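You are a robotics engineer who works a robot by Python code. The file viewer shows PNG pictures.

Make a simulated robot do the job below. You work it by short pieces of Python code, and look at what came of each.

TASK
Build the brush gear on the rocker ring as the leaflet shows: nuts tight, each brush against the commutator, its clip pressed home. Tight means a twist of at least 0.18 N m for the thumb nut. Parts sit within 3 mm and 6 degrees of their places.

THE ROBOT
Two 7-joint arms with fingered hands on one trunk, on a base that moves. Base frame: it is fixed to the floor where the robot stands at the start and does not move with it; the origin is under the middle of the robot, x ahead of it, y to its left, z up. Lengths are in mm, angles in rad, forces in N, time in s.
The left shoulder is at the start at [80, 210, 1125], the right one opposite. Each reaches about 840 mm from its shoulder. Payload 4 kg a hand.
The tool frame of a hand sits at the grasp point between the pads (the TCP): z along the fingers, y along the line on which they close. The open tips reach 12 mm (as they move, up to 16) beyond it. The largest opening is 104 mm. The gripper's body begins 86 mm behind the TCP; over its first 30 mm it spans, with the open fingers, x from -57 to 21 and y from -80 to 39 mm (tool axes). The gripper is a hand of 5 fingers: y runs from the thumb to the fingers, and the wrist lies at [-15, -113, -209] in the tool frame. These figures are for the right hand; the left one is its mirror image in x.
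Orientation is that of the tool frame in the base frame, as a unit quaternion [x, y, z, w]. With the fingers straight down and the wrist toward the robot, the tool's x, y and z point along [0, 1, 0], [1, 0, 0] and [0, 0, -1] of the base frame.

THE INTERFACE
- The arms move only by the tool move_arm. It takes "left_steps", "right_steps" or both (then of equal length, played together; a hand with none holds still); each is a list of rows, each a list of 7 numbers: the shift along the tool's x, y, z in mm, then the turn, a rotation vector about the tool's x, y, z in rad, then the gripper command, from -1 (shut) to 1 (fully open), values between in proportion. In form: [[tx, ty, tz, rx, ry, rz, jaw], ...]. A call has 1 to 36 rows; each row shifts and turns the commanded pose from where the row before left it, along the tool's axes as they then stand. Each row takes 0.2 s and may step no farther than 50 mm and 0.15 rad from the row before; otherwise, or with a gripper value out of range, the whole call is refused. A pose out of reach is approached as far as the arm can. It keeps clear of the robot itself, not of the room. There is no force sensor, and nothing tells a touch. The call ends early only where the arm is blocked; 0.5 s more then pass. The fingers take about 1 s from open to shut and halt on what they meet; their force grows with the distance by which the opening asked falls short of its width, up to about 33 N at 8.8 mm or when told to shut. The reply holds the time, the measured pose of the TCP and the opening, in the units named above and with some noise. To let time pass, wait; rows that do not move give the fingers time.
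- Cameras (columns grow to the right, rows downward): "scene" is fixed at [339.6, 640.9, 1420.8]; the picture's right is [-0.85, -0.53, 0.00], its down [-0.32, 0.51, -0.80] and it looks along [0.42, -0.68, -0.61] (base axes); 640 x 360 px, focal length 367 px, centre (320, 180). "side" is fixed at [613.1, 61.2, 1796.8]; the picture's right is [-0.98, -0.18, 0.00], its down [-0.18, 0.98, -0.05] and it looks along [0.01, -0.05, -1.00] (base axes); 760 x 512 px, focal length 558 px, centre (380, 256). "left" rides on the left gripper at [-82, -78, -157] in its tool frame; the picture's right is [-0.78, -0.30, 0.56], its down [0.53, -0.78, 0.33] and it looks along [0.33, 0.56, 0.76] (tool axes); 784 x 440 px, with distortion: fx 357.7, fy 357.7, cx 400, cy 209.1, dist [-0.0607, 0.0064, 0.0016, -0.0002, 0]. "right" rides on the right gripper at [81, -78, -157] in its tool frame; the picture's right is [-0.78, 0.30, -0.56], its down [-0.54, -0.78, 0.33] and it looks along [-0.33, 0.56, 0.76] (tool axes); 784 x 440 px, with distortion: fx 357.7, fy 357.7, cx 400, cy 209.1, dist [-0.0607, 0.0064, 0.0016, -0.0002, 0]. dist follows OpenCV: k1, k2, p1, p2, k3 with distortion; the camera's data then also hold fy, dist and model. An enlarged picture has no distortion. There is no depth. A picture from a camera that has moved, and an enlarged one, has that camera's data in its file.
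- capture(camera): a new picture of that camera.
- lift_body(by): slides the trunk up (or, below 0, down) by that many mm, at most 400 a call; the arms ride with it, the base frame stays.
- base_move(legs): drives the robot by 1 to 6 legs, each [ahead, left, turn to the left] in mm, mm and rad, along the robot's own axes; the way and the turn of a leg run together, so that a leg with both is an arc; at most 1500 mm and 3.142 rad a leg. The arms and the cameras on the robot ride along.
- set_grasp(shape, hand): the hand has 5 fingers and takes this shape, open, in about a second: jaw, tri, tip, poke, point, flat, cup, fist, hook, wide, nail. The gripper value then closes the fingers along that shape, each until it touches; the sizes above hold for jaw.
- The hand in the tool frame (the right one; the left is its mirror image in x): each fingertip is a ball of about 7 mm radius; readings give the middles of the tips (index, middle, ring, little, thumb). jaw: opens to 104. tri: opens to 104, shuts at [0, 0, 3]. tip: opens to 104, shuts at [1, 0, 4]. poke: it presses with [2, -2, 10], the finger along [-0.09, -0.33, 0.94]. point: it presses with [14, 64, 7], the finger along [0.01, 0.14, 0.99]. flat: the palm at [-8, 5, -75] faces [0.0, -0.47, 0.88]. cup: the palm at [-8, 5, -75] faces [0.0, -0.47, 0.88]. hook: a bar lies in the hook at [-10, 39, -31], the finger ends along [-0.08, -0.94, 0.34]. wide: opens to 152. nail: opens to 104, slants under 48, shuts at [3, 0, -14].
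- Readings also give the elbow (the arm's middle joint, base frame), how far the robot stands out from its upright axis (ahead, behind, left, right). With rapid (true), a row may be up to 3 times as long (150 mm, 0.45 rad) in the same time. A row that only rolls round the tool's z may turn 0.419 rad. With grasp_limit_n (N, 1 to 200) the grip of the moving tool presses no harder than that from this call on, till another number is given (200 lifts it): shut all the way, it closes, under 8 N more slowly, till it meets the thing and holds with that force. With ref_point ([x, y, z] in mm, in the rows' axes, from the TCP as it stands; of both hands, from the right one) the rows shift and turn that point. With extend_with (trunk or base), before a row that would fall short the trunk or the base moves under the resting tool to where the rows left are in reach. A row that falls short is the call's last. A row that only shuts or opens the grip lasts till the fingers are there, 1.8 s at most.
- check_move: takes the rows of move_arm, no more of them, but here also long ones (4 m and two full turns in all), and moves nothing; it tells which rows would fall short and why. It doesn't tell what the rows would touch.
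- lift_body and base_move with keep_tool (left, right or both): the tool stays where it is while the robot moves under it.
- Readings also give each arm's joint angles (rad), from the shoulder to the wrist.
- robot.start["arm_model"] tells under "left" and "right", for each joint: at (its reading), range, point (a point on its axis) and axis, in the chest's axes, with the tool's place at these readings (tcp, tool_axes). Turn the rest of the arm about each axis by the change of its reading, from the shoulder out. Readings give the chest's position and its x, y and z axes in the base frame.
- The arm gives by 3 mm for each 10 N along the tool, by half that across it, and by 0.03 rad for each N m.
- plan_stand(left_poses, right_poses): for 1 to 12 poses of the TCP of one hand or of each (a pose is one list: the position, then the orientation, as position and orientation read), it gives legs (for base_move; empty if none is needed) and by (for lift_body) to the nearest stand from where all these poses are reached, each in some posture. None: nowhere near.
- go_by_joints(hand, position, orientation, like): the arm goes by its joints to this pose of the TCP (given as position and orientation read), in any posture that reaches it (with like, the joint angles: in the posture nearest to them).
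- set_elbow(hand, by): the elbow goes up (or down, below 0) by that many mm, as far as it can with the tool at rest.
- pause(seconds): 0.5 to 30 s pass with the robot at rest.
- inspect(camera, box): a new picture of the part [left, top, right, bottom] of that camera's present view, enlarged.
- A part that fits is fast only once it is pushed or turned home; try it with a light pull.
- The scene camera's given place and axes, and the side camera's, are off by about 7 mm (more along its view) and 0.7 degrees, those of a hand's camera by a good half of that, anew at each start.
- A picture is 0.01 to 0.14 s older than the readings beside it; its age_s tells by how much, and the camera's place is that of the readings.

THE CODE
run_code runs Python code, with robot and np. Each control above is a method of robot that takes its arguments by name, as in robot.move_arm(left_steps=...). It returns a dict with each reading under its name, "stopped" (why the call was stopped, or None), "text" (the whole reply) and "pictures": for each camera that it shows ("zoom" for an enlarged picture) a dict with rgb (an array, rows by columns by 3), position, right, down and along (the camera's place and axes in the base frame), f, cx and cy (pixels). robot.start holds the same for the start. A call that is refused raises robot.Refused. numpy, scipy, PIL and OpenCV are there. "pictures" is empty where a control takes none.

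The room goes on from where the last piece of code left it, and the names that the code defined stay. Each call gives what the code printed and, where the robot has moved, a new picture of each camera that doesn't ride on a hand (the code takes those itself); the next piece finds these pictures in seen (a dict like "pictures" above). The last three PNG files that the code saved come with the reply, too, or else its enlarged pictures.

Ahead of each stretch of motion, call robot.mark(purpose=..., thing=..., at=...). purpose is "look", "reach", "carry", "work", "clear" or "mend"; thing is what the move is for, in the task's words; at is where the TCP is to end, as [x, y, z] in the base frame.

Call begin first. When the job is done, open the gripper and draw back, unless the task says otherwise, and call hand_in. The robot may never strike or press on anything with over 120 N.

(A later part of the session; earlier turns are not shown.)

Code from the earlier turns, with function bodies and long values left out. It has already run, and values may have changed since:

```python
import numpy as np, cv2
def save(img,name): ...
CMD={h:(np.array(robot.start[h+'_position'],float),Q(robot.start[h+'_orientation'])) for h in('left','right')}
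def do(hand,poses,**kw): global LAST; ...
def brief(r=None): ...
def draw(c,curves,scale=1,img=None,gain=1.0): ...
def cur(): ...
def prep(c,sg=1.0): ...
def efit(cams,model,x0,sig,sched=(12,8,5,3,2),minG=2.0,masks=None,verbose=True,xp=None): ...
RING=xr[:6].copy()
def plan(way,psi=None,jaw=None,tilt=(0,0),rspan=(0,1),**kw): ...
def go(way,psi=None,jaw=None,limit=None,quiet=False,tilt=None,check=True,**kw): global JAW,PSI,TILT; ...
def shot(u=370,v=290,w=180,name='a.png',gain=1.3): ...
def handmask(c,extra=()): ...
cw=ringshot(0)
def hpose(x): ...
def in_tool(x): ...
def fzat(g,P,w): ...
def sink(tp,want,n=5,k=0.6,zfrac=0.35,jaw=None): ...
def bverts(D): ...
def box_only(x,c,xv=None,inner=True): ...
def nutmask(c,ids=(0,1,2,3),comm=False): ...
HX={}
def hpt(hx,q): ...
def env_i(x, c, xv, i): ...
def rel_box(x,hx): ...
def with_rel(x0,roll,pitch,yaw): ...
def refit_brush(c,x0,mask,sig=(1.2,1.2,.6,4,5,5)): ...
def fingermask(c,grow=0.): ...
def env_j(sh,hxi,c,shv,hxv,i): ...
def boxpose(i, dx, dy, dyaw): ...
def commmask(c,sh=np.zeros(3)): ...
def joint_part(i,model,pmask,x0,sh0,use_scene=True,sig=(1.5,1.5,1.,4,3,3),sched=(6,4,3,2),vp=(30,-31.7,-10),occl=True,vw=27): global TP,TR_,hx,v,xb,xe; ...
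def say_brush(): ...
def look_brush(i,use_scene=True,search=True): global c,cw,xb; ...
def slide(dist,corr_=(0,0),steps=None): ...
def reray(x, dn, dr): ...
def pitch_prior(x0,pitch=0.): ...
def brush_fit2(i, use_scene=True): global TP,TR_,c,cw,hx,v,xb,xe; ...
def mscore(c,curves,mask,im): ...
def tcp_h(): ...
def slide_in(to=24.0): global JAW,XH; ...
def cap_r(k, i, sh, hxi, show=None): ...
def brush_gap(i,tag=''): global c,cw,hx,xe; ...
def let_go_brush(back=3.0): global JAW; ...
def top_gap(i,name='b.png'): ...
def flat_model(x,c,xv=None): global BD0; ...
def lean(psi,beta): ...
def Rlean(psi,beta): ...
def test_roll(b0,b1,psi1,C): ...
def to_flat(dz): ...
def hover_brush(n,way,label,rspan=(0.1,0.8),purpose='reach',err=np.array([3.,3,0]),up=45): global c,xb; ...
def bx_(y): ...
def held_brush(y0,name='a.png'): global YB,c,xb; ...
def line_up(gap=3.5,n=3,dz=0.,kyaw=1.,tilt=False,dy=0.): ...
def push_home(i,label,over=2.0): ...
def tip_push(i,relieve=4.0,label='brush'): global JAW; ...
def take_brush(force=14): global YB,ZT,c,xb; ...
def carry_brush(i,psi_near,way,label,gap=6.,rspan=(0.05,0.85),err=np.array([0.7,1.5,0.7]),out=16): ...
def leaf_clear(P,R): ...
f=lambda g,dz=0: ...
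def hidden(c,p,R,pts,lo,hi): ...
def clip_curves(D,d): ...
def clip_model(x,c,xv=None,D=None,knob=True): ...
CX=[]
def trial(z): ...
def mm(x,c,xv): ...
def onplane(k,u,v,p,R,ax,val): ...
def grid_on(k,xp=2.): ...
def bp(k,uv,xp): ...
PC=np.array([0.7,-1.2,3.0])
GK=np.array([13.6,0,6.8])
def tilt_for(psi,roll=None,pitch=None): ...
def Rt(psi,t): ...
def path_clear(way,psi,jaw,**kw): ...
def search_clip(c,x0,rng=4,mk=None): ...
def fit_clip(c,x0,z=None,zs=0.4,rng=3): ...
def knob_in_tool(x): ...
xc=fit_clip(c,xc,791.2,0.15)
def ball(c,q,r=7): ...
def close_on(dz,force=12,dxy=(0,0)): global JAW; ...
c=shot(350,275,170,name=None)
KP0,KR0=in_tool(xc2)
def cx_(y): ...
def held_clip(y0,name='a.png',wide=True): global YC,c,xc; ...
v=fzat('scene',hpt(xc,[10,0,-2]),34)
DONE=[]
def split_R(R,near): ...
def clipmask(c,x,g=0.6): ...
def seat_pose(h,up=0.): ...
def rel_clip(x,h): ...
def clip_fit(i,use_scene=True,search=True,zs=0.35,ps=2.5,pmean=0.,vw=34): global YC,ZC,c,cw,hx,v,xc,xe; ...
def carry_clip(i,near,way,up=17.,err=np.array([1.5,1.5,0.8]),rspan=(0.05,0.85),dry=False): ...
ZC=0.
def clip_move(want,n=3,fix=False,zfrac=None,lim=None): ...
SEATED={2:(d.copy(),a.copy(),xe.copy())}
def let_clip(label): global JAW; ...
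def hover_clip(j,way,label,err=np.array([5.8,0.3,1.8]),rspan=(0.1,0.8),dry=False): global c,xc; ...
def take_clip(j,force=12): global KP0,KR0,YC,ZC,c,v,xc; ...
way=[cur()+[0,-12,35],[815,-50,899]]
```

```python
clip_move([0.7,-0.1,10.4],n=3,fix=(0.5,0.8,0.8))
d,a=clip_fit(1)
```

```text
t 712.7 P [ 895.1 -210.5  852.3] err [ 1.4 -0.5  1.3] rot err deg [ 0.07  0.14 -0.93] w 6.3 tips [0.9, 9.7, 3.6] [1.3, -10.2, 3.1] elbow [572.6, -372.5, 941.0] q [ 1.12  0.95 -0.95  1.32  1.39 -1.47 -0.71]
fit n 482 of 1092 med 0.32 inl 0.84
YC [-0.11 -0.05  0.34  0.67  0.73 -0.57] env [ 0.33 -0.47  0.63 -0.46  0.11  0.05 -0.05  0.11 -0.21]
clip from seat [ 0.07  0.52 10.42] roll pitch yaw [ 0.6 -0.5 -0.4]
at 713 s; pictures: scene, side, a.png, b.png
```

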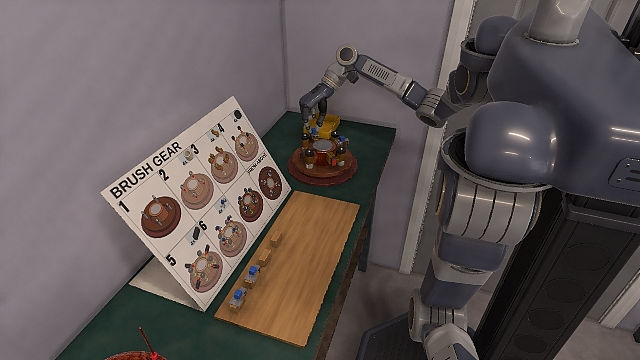

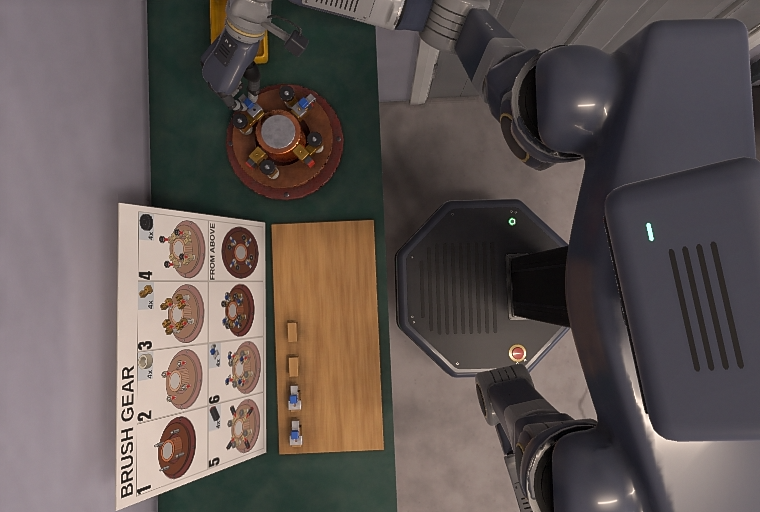

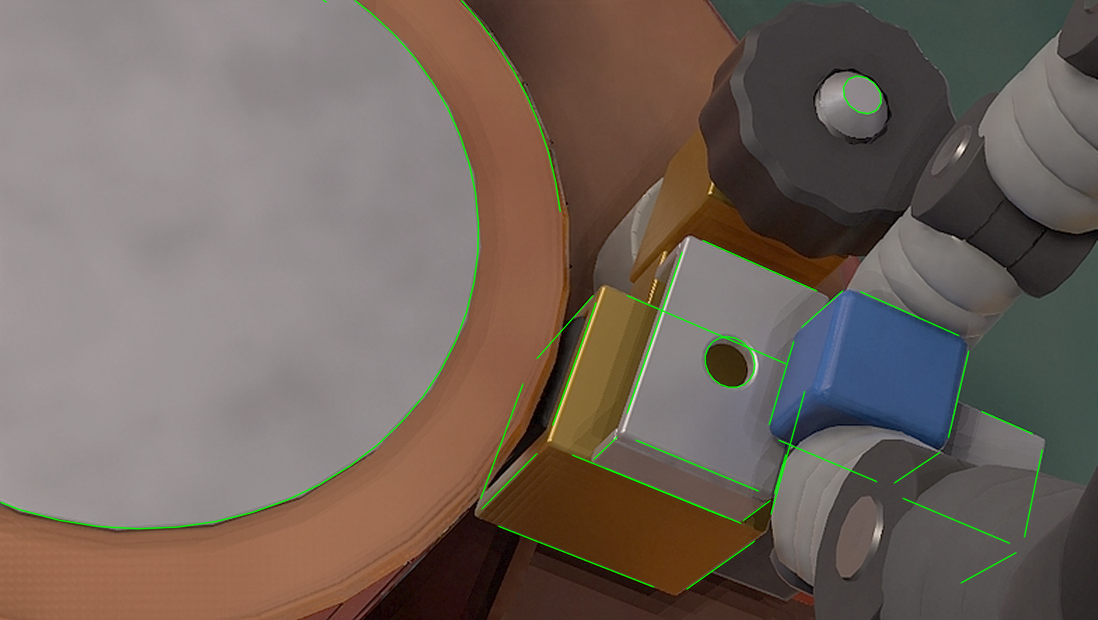

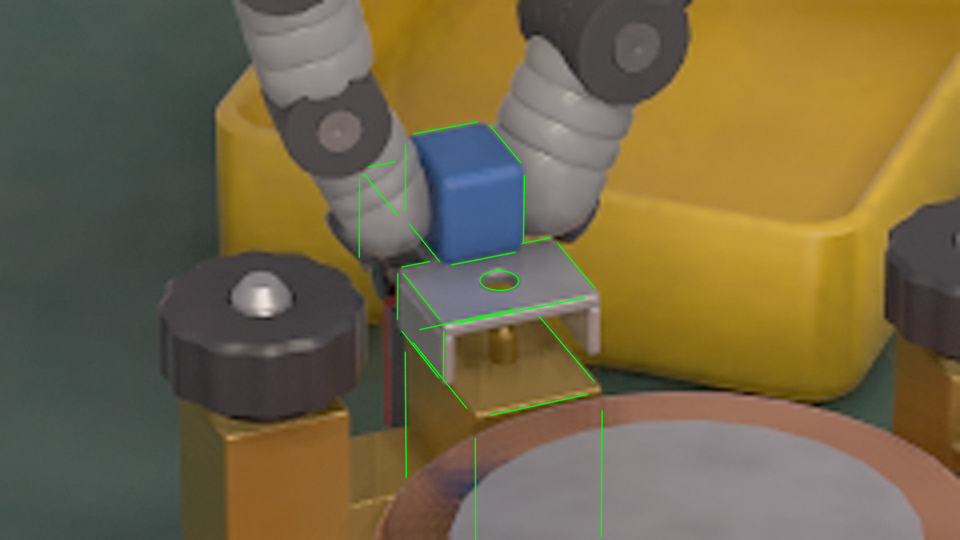

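```python
clip_move([0.6,-0.1,5.3],n=4,zfrac=0.25)
d,a=clip_fit(1)
u=fzat('side',hpt(HX[1],[10,-31.7,0]),44);save(draw(u,[],gain=1.9,scale=1.2),'c.png')
```

```text
t 713.9 P [ 895.4 -211.2  846.9] err [ 1.6 -0.4  1.1] rot err deg [ 0.19  0.09 -0.82] w 6.3 tips [0.9, 9.7, 3.6] [1.3, -10.2, 3.1] elbow [575.3, -373.9, 937.2] q [ 1.12  0.94 -0.96  1.31  1.38 -1.46 -0.72]
fit n 476 of 1092 med 0.39 inl 0.84
YC [-0.05 -0.09  0.18  0.44  1.63 -0.52] env [ 0.36 -0.69  0.35 -0.44  0.19  0.03  0.    0.1  -0.14]
clip from seat [0.59 0.14 5.38] roll pitch yaw [ 0.4  0.4 -0.3]
at 714 s; pictures: scene, side, a.png, b.png, c.png
```

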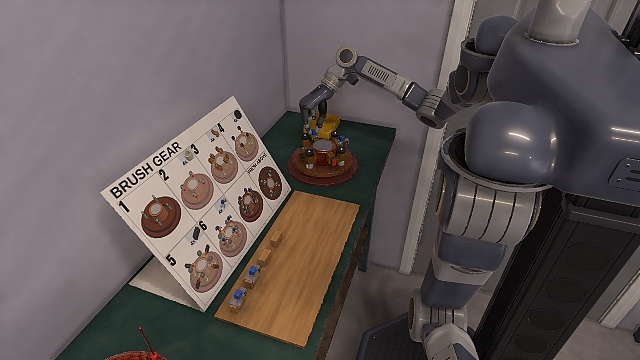

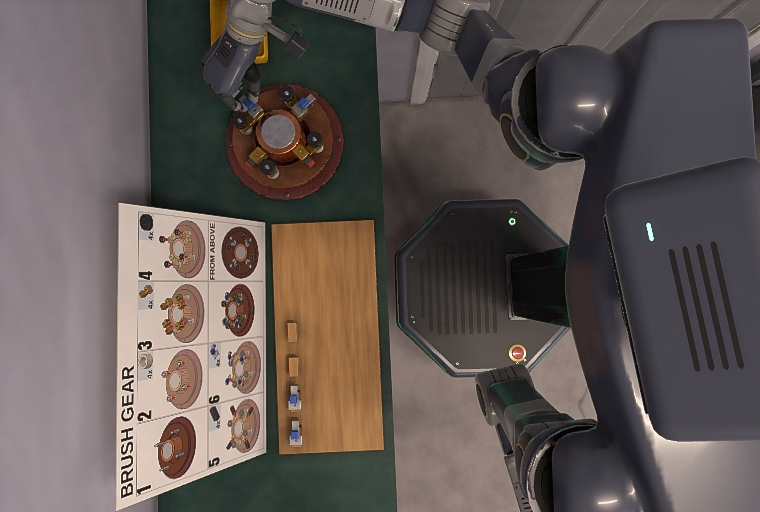

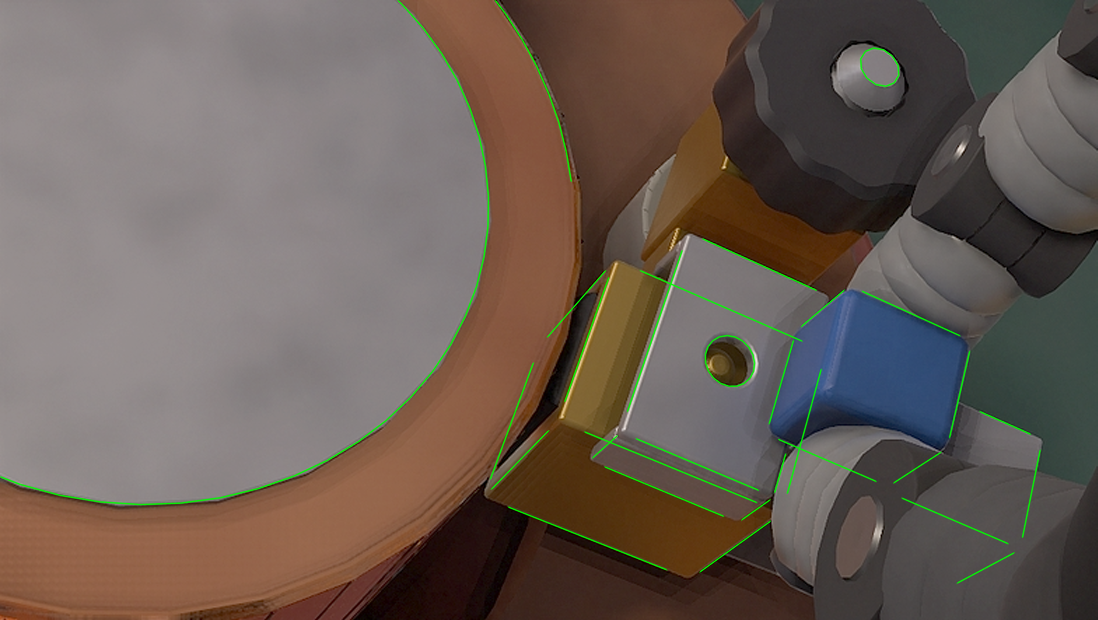

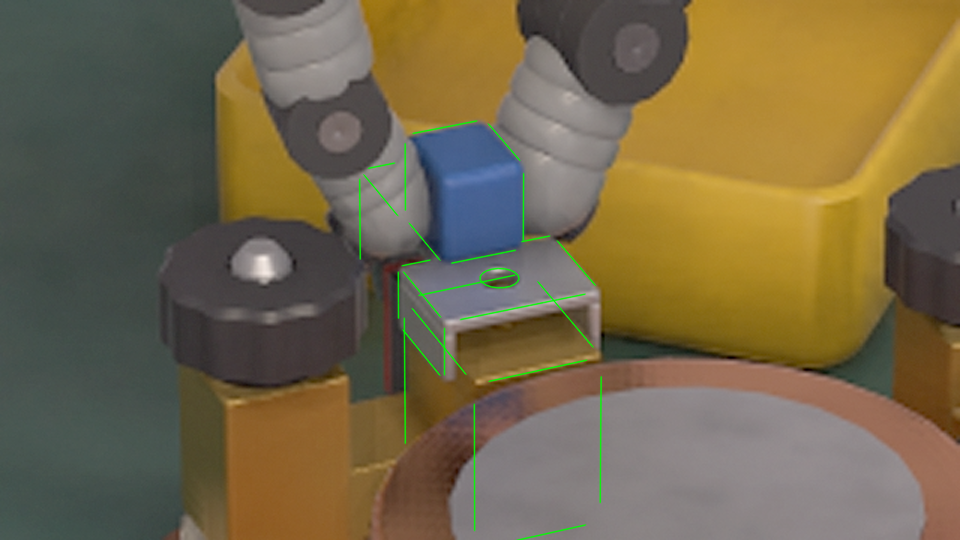

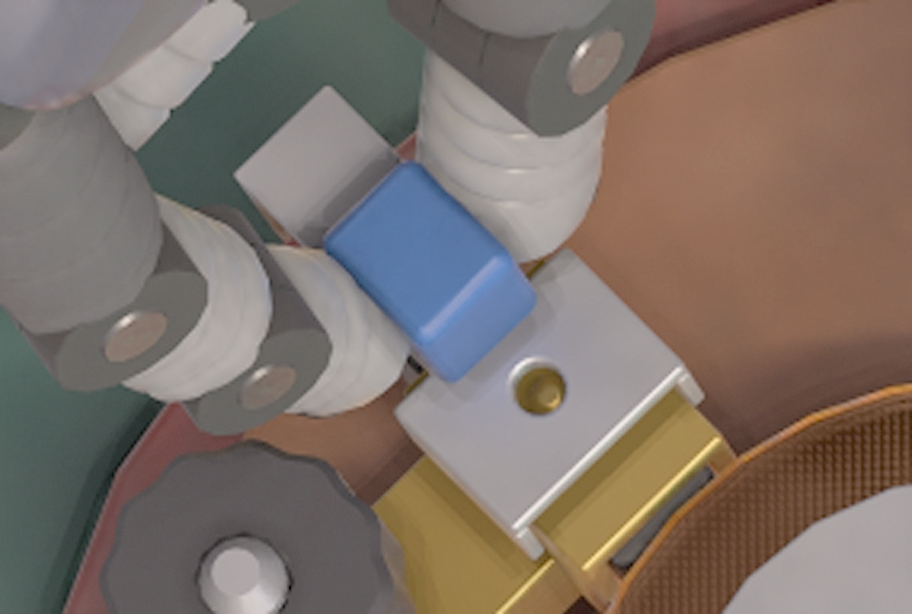

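```python
def press_clip(i,label,over=7.,dx=0.25):
    d,a=rel_clip(xc,hx);ph,Rh=hpose(hx);lat=Rh@np.array([dx-d[0],-0.05-d[1],0]);p=cur();R=CMD['right'][1];h=d[2]-0.8
    robot.mark(purpose='work',thing='press '+label+' home',at=(p+lat-[0,0,h]).round(1).tolist())
    zs=[h*0.25,h*0.65,h+0.5,h+over*0.5,h+over,h+over]
    do('right',[(p+lat-[0,0,z],R,-1) for z in zs],grasp_limit_n=20);brief()
    return clip_fit(i,zs=2.0,ps=5)
d,a=press_clip(1,'second clip')
u=fzat('side',hpt(HX[1],[10,-31.7,0]),44);save(draw(u,[],gain=1.9,scale=1.2),'c.png')
```

```text
t 715.2 P [ 894.4 -211.7  841.5] err [ 1.  -0.9  7.2] rot err deg [ 0.33 -0.18 -1.  ] w 5.3 tips [0.9, 9.7, 3.6] [0.2, -10.0, 2.5] elbow [569.1, -375.8, 939.3] q [ 1.13  0.94 -0.98  1.31  1.39 -1.44 -0.74]
fit n 453 of 1092 med 0.36 inl 0.83
YC [-0.39  0.05 -0.82  0.04  0.6  -0.72] env [ 0.24 -0.71 -0.17 -0.06  0.03  0.39 -0.02  0.1  -0.15]
clip from seat [ 0.01 -0.11  0.7 ] roll pitch yaw [ 0.4 -0.7 -1. ]
at 715 s; pictures: scene, side, a.png, b.png, c.png
```

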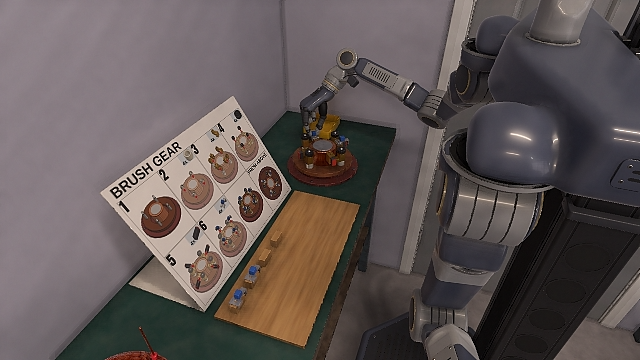

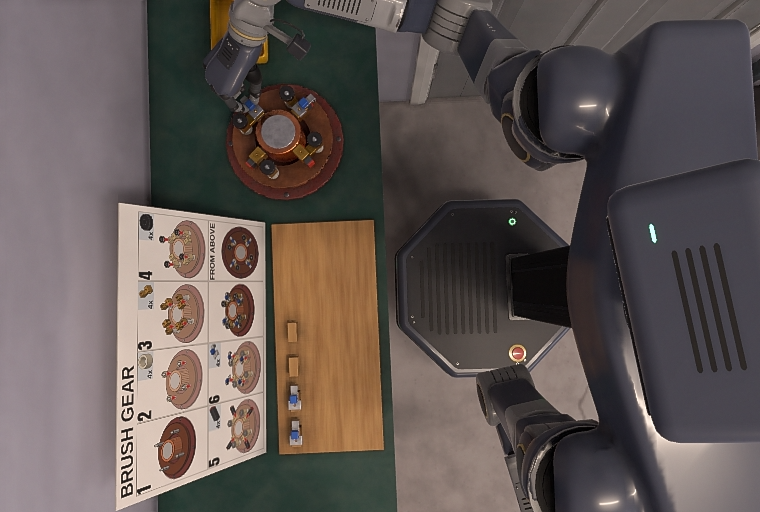

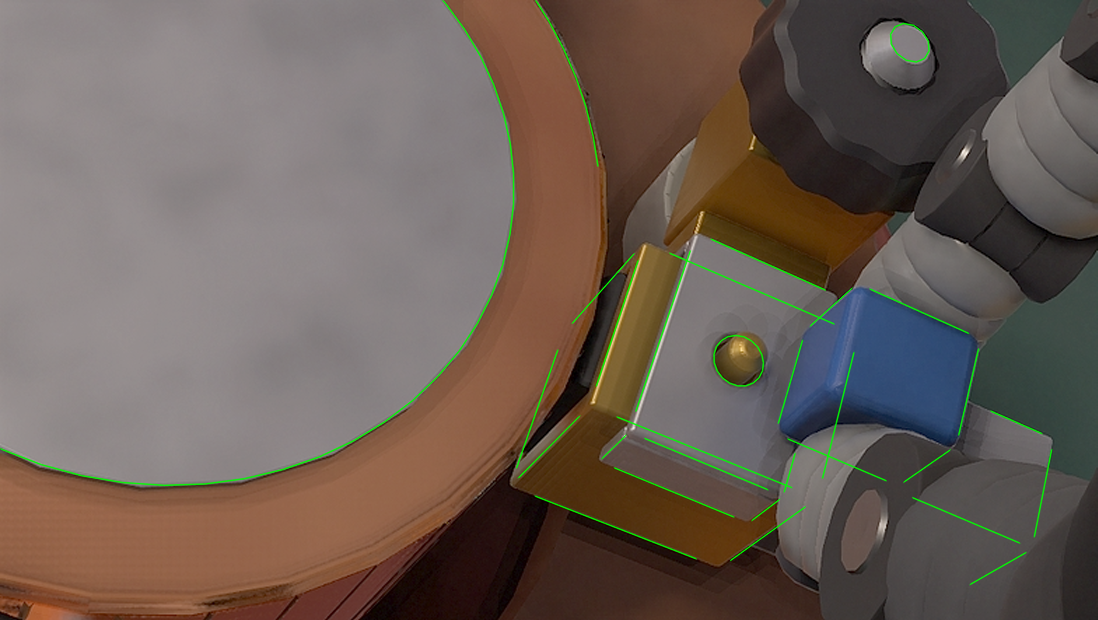

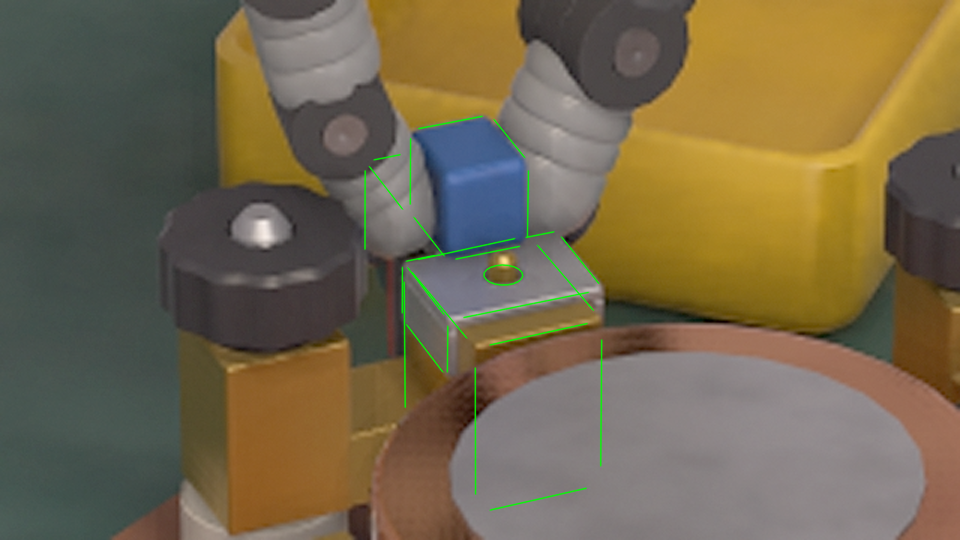

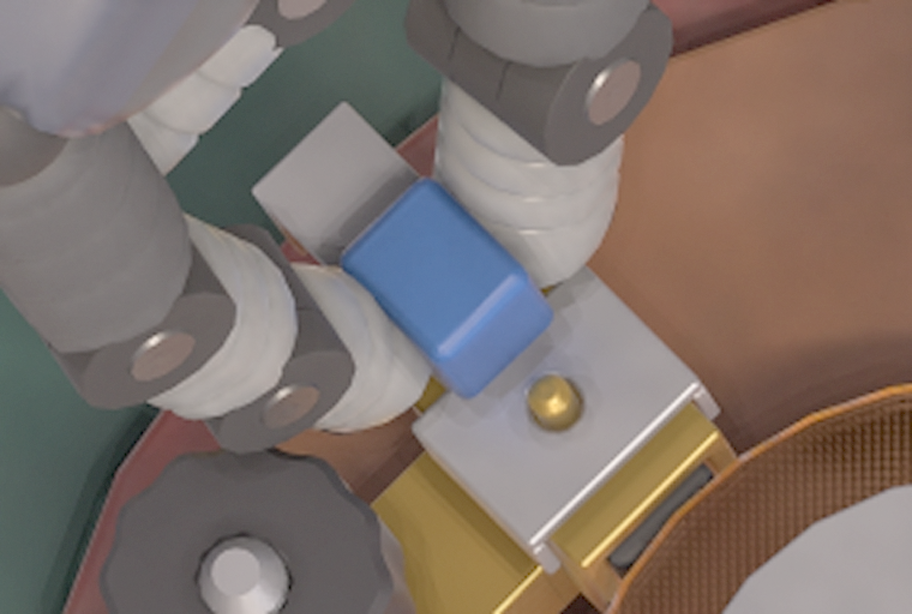

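```python
def pull_clip(i,up=10.):
    z0=xc[2]-hx[2];y0=YC[2]
    go([cur()+[0,0,up]],minn=4,limit=5)
    YC[2]+=3;globals()['ZC']=YC[2];r=clip_fit(i,zs=2.5,ps=5);print('hand rose against the clip by',round(YC[2]-y0,2));return r
d,a=pull_clip(1)
```

```text
t 716.5 P [ 895.8 -211.   842.5] err [ 2.4 -0.2 -1.8] rot err deg [ 0.12  0.24 -0.81] w 6.5 tips [1.6, 10.3, 3.9] [1.5, -11.0, 3.3] elbow [571.1, -377.5, 939.5] q [ 1.13  0.94 -0.97  1.31  1.39 -1.45 -0.73]
fit n 461 of 1092 med 0.35 inl 0.87
YC [-0.24 -0.14  1.18  0.78  0.59 -0.6 ] env [ 1.47 -0.79  0.85 -0.07  0.05  0.12 -0.11  0.07 -0.19]
clip from seat [ 0.09 -0.07  0.72] roll pitch yaw [ 0.6 -0.6 -0.5]
hand rose against the clip by 2.0
at 716 s; pictures: scene, side, a.png, b.png
```

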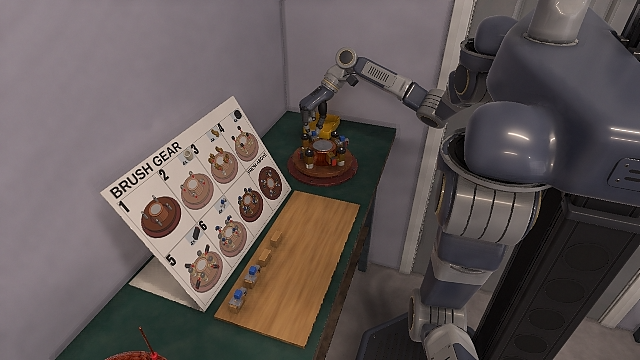

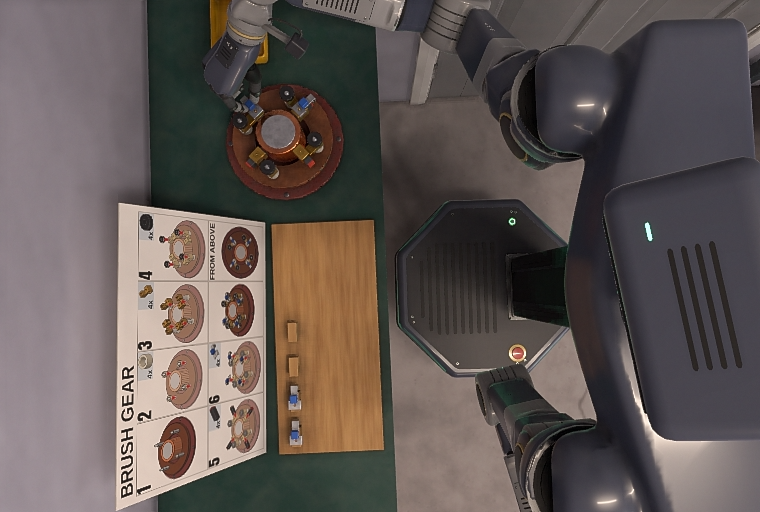

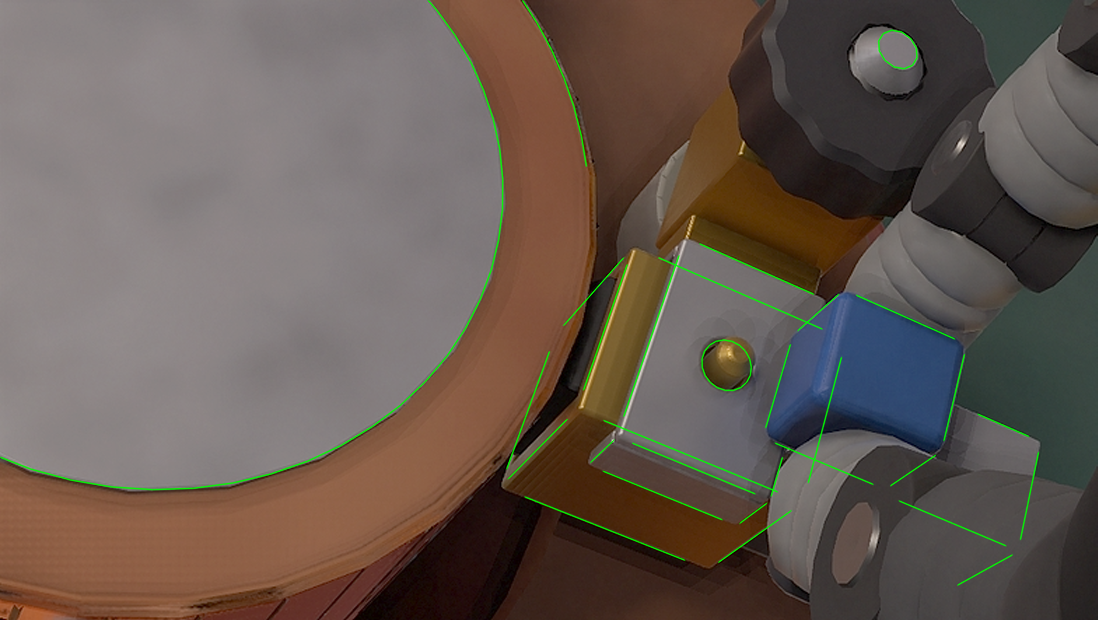

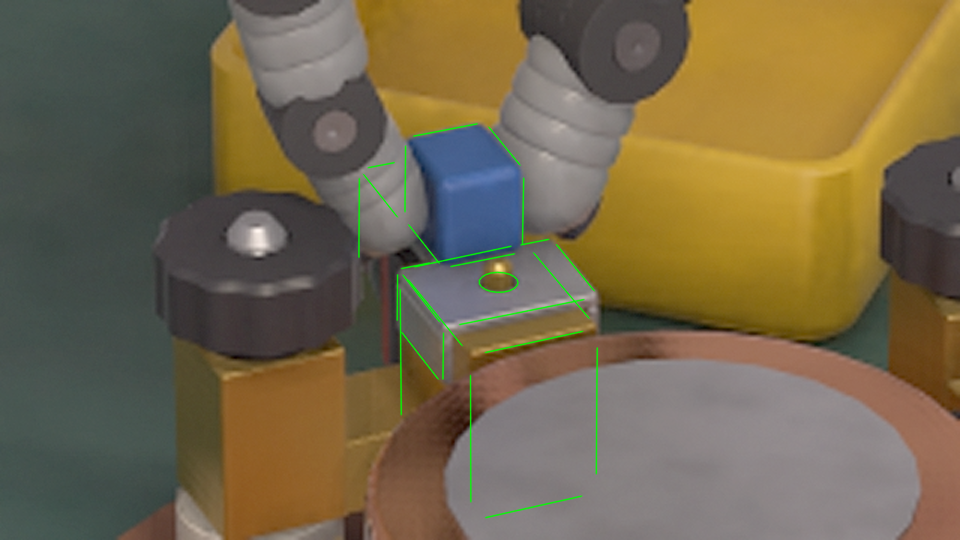

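```python
DONE.append(1);SEATED[1]=(d.copy(),a.copy(),xe.copy())
let_clip('second clip')
way=[cur()+[-3,5,28],[800,-30,899]]
hover_clip(2,way,'third clip',err=np.array([7.5,0,2.5]),dry=True)
hover_clip(2,way,'third clip',err=np.array([7.5,0,2.5]))
u=fzat('side',RING[:3],120);save(draw(u,[],gain=1.7,scale=1.4),'b.png')
```

```text
True 62.0
t 723.6 P [728.3 279.9 822. ] err [6.9 1.  2.4] rot err deg [ 0.11 -0.08 -0.55] w 24.7 tips [1.1, 21.1, 3.4] [-0.1, -21.5, 3.0] elbow [659.8, -84.2, 939.0] q [-0.27  0.94 -1.18  1.41  0.17 -1.53  1.46]
fit n 102 of 127 med 0.42 inl 0.83
[722.56 295.94 791.17 -77.38  -0.14  -0.44] [-1.36 -3.2  23.62]
at 724 s; pictures: scene, side, a.png, b.png
```

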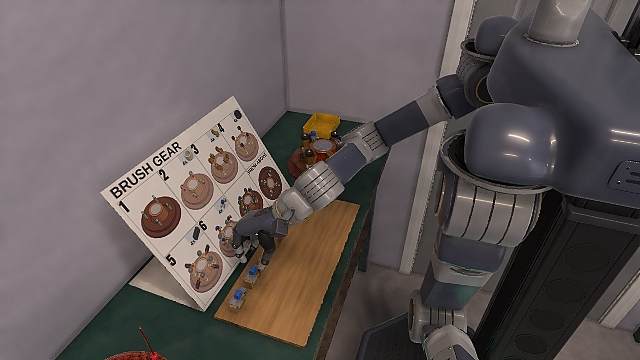

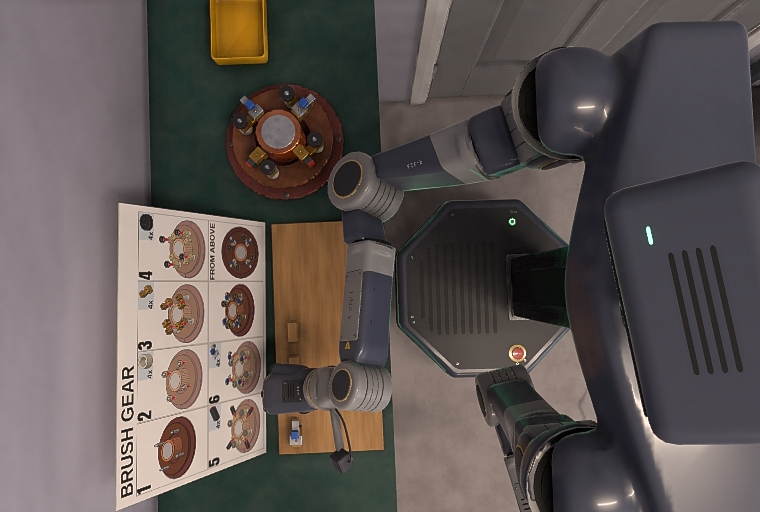

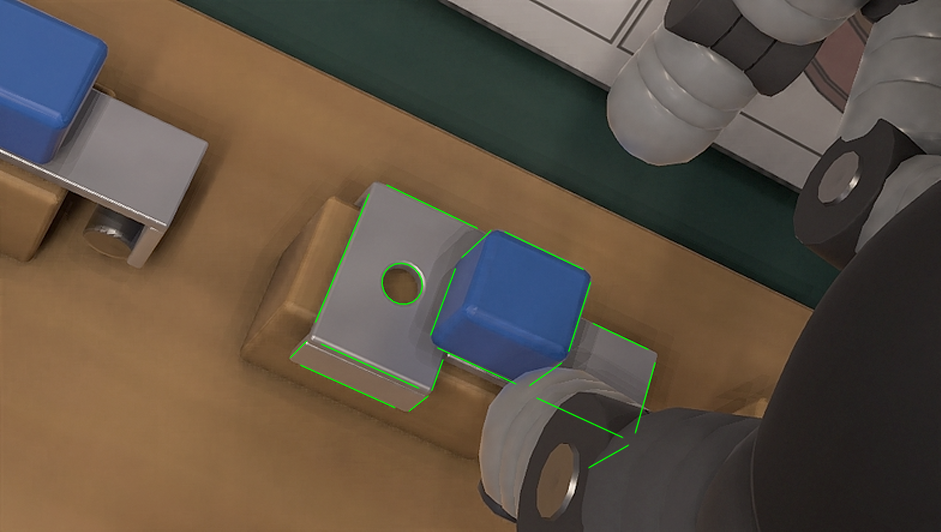

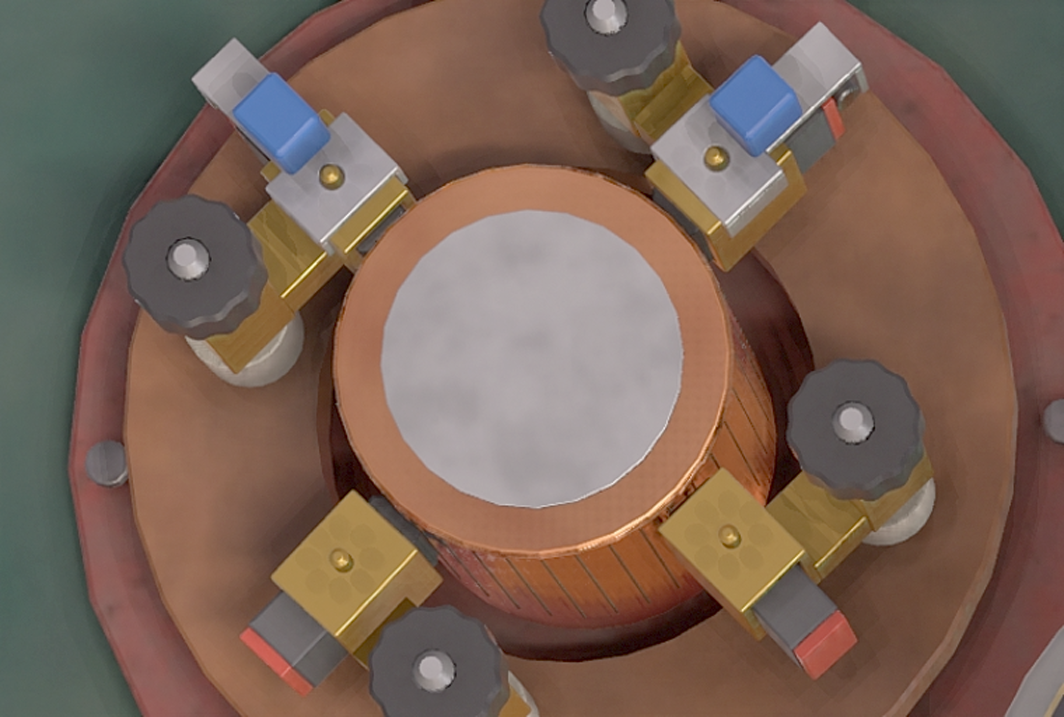

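```python
xf=fit_clip(c,xc,None,3.0,1);print('free',xf.round(2))
take_clip(2)
```

```text
fit n 103 of 127 med 0.33 inl 0.82
free [722.91 295.84 790.44 -77.22  -0.01  -0.27]
t 724.9 P [727.7 280.  802.1] err [ 7.9 -0.1  2.9] rot err deg [ 0.13 -0.24 -0.56] w 24.7 tips [1.1, 21.1, 3.4] [-0.1, -21.5, 3.0] elbow [654.3, -89.8, 934.1] q [-0.27  0.91 -1.21  1.38  0.15 -1.48  1.49]
fit n 121 of 126 med 0.5 inl 0.73
knob point in tool [ 1.55 -0.92  3.47]
t 727.1 P [727.5 281.8 800.6] err [8.3 0.9 1.4] rot err deg [ 0.11 -0.06 -0.71] w 7.1 tips [2.6, 11.0, 3.6] [0.0, -11.5, 3.0] elbow [653.1, -86.3, 935.2] q [-0.27  0.91 -1.21  1.38  0.15 -1.48  1.5 ]
fit n 77 of 126 med 0.69 inl 0.73
[721.39 295.79 790.82 -73.17  -0.37   0.09] knob point in tool [ 1.21 -0.51  1.09]
at 727 s; pictures: scene, side, a.png, b.png
```

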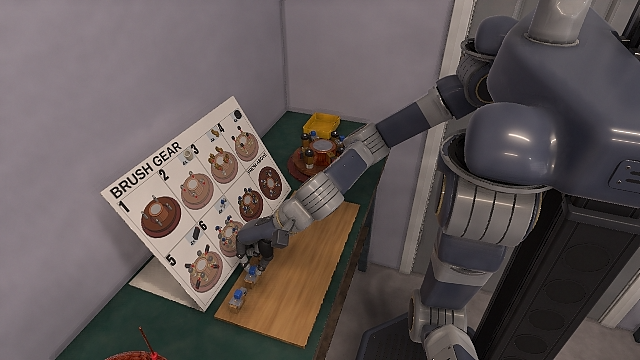

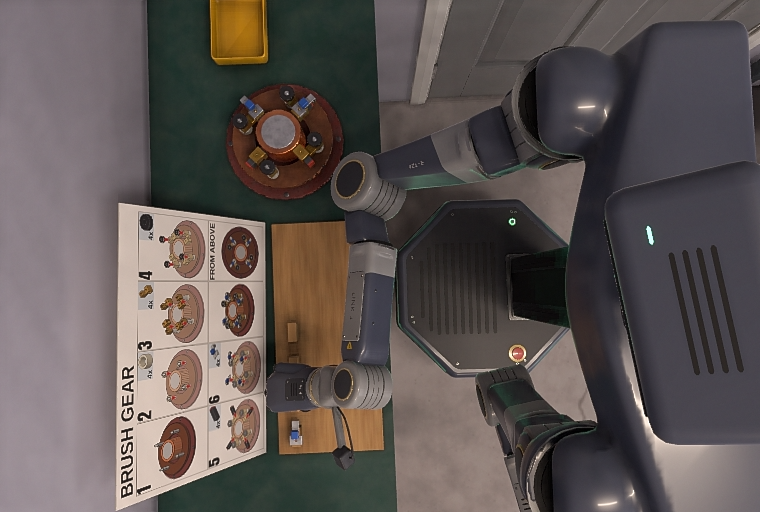

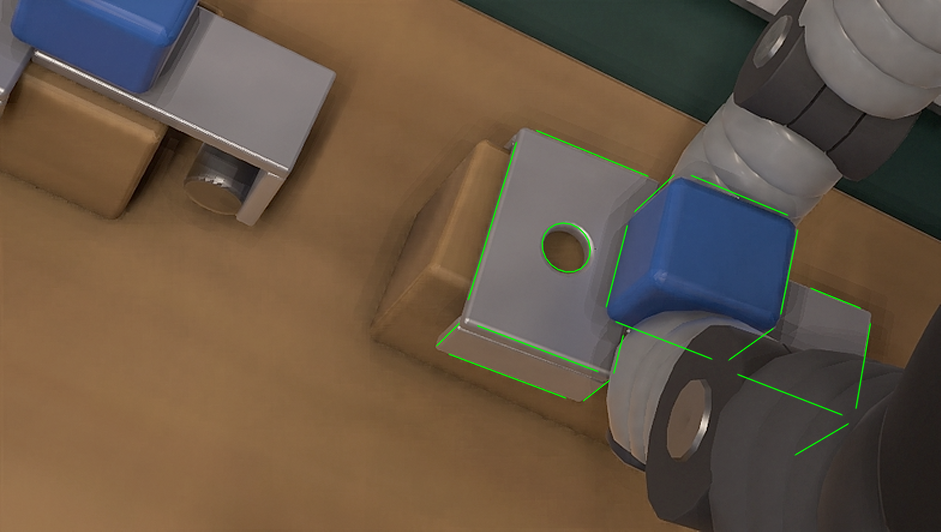

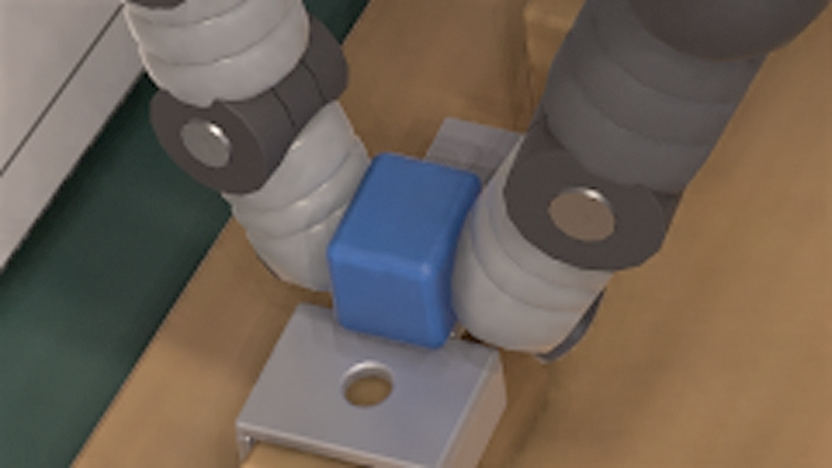

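```python
xc=fit_clip(c,xc,None,3.0,1);print('free',xc.round(2),knob_in_tool(xc).round(2))
def rebase(x,back=0.4):
    global KP0,KR0,YC,ZC
    r=x[:3]-c['position'];r/=np.linalg.norm(r);x=x.copy();x[:3]-=r*back;KP0,KR0=in_tool(x);YC=np.zeros(6);ZC=0.
rebase(xc)
robot.mark(purpose='carry',thing='third clip onto its brush box',at=[872,-115,842])
go([cur()+[0,0,22]],minn=4,quiet=True)
held_clip(np.zeros(6))
way=[cur()+[-2,-14,35],[790,-10,899]]
carry_clip(0,147,way,up=16,err=np.array([3.5,1.,1.]),dry=True,rspan=(0.1,0.9))
```

```text
fit n 78 of 126 med 0.34 inl 0.86
free [721.93 295.61 789.73 -73.17  -0.6   -0.09] [ 0.77 -0.11  2.08]
fit n 78 of 126 med 0.37 inl 0.82
held [ 0.17  0.1   0.23 -0.14 -0.02 -1.07] pose [721.9  296.98 814.54 -74.17  -0.65   0.06]
[ 869.95784276 -116.03578784  854.74789563] 143.58739151476004 [-6.17236703  9.82953229] True 54.6
at 728 s; pictures: scene, side, a.png
```

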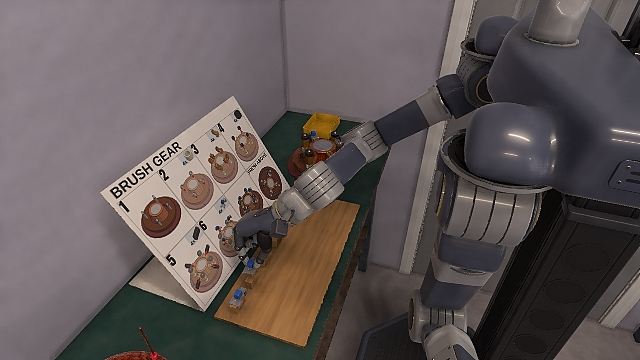

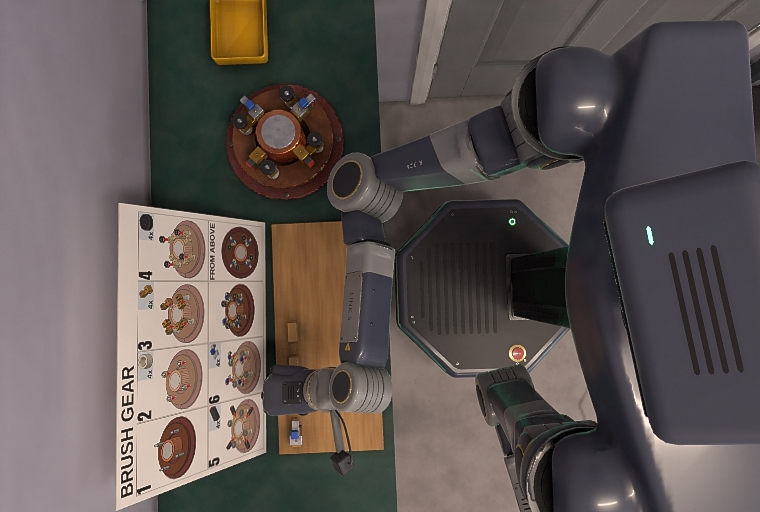

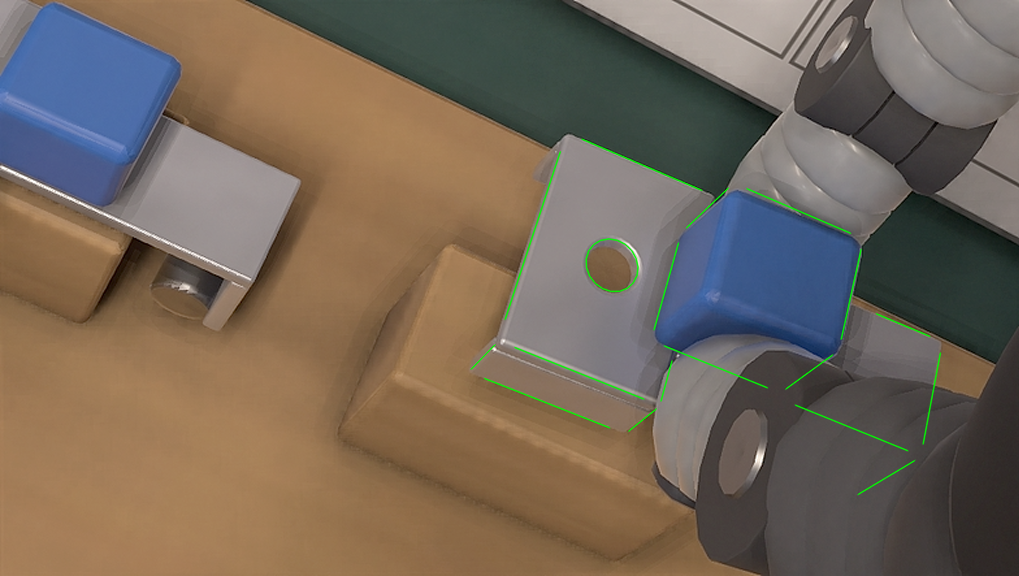

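```python
P_=np.array([870,-116,854.7]);ps=plan(way+[P_+[0,0,32],P_],143.6,tilt=(-6.17,9.83),rspan=(0.1,0.9),step=36)[0];wc=min(leaf_clear(P,R)[2] for P,R,_ in ps);print('wall',wc);assert wc>22
carry_clip(0,147,way,up=16,err=np.array([3.5,1.,1.]),rspan=(0.1,0.9))
d,a=clip_fit(0)
```

```text
wall 37.7
t 733.5 P [ 872.7 -117.   856.9] err [ 2.7 -1.   2.2] rot err deg [ 0.29 -0.07 -0.48] w 7.1 tips [2.6, 11.0, 3.6] [1.2, -11.2, 3.0] elbow [722.8, -262.9, 1086.7] q [ 0.43  1.45 -1.6   0.52  2.06 -1.99 -2.05]
fit n 422 of 1094 med 0.57 inl 0.7
YC [ 1.02  0.28 -0.19 -2.99  1.22 -4.12] env [ 0.45  2.43 -0.91 -0.19  0.02 -0.9   0.03  0.09 -0.08]
clip from seat [-5.16 -0.23 18.28] roll pitch yaw [-2.8  0.9 -2.7]
at 733 s; pictures: scene, side, a.png, b.png
```

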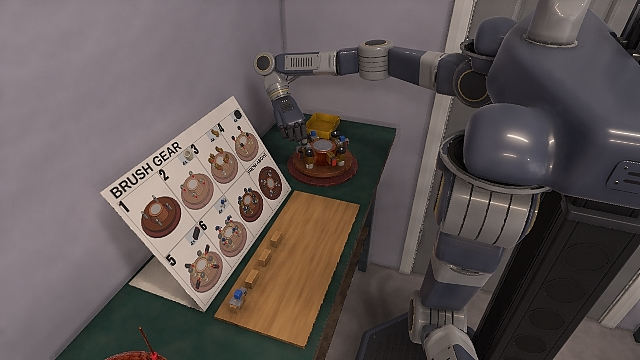

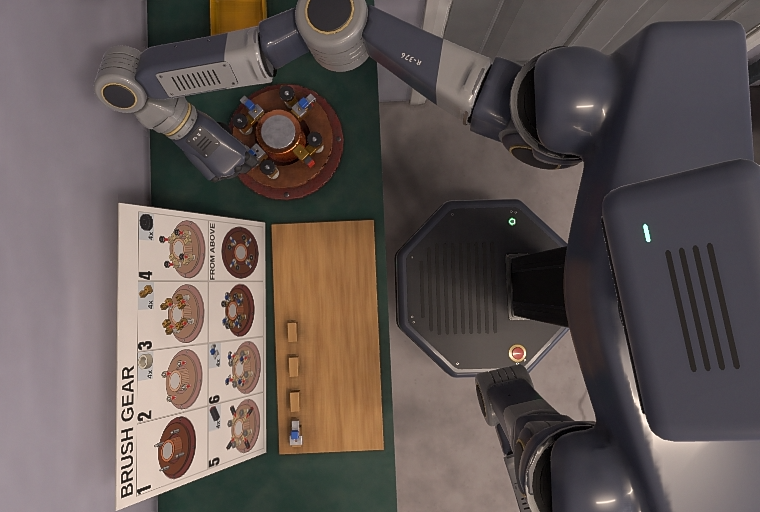

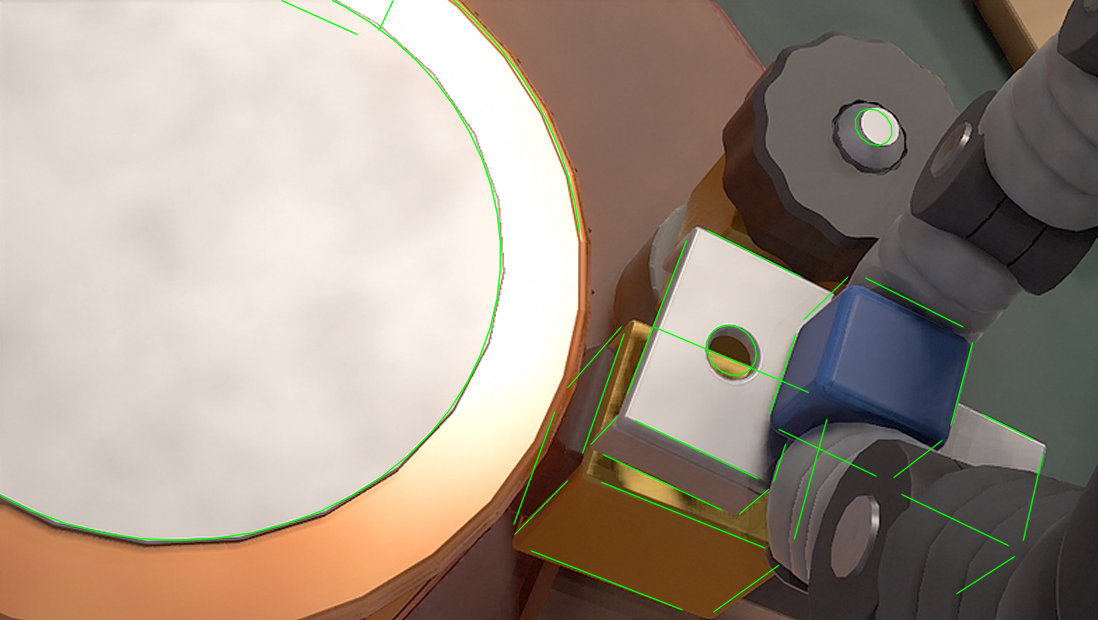

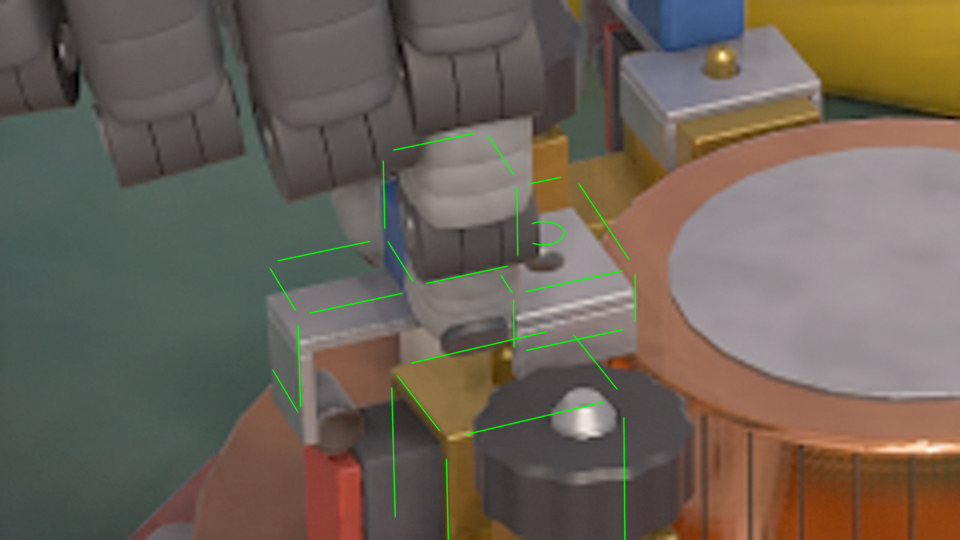

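```python
i=0
oth=lambda k,sh:sum([clipmask(k,seat_pose(HX[j])+np.r_[sh,0,0,0],1.5) for j in DONE],np.zeros(k['rgb'].shape[:2],int))>0
mkw=handmask(cw)|nutmask(cw)|clipmask(cw,xc,1.2)|commmask(cw,xe[:3])|oth(cw,xe[:3]);imw=prep(cw)
f=lambda e:mscore(cw,env_i(np.r_[e,0],cw,np.r_[e,0],i),mkw,imw)
best=[]
for dz in np.arange(-3,5.1,1):
    e=max((np.array([dx,dy,dz]) for dx in np.arange(-3,5.1,.5) for dy in np.arange(-2,6.1,.5)),key=f);best.append((f(e),e));print(round(f(e),2),e)
e=max(best,key=lambda b:b[0])[1]
e=efit([cw],lambda x,c,xv:env_i(x,c,xv,i),np.r_[e,0],[4,4,4,.3],sched=(5,4,3,2),masks=[mkw]);print(e.round(2))
save(draw(cw,env_i(e,cw,e,i),gain=1.3,scale=1.5),'a.png')
u=fzat('side',hpt(HX[0],[0,-31.7,10]),48);save(draw(u,clip_model(xc-np.r_[e[:3],0,0,0],u)+box_only(HX[0],u),gain=1.9,scale=1.3),'c.png')
save(draw(v,clip_model(xc-np.r_[e[:3],0,0,0],v)+box_only(HX[0],v),gain=1.6,scale=1.5),'b.png')
```

```text
1216.41 [ 0.   2.5 -3. ]
1240.54 [-0.5  2.5 -2. ]
1249.9 [ 0.  2. -1.]
1254.53 [1.  2.5 0. ]
1226.8 [1.5 2.  1. ]
1194.41 [1.5 1.5 2. ]
1146.39 [2. 2. 3.]
1103.67 [2.  1.5 4. ]
1033.69 [2.5 1.  5. ]
fit n 188 of 390 med 0.5 inl 0.79
[ 0.91  2.42  0.24 -0.05]
at 733 s; pictures: a.png, c.png, b.png
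```

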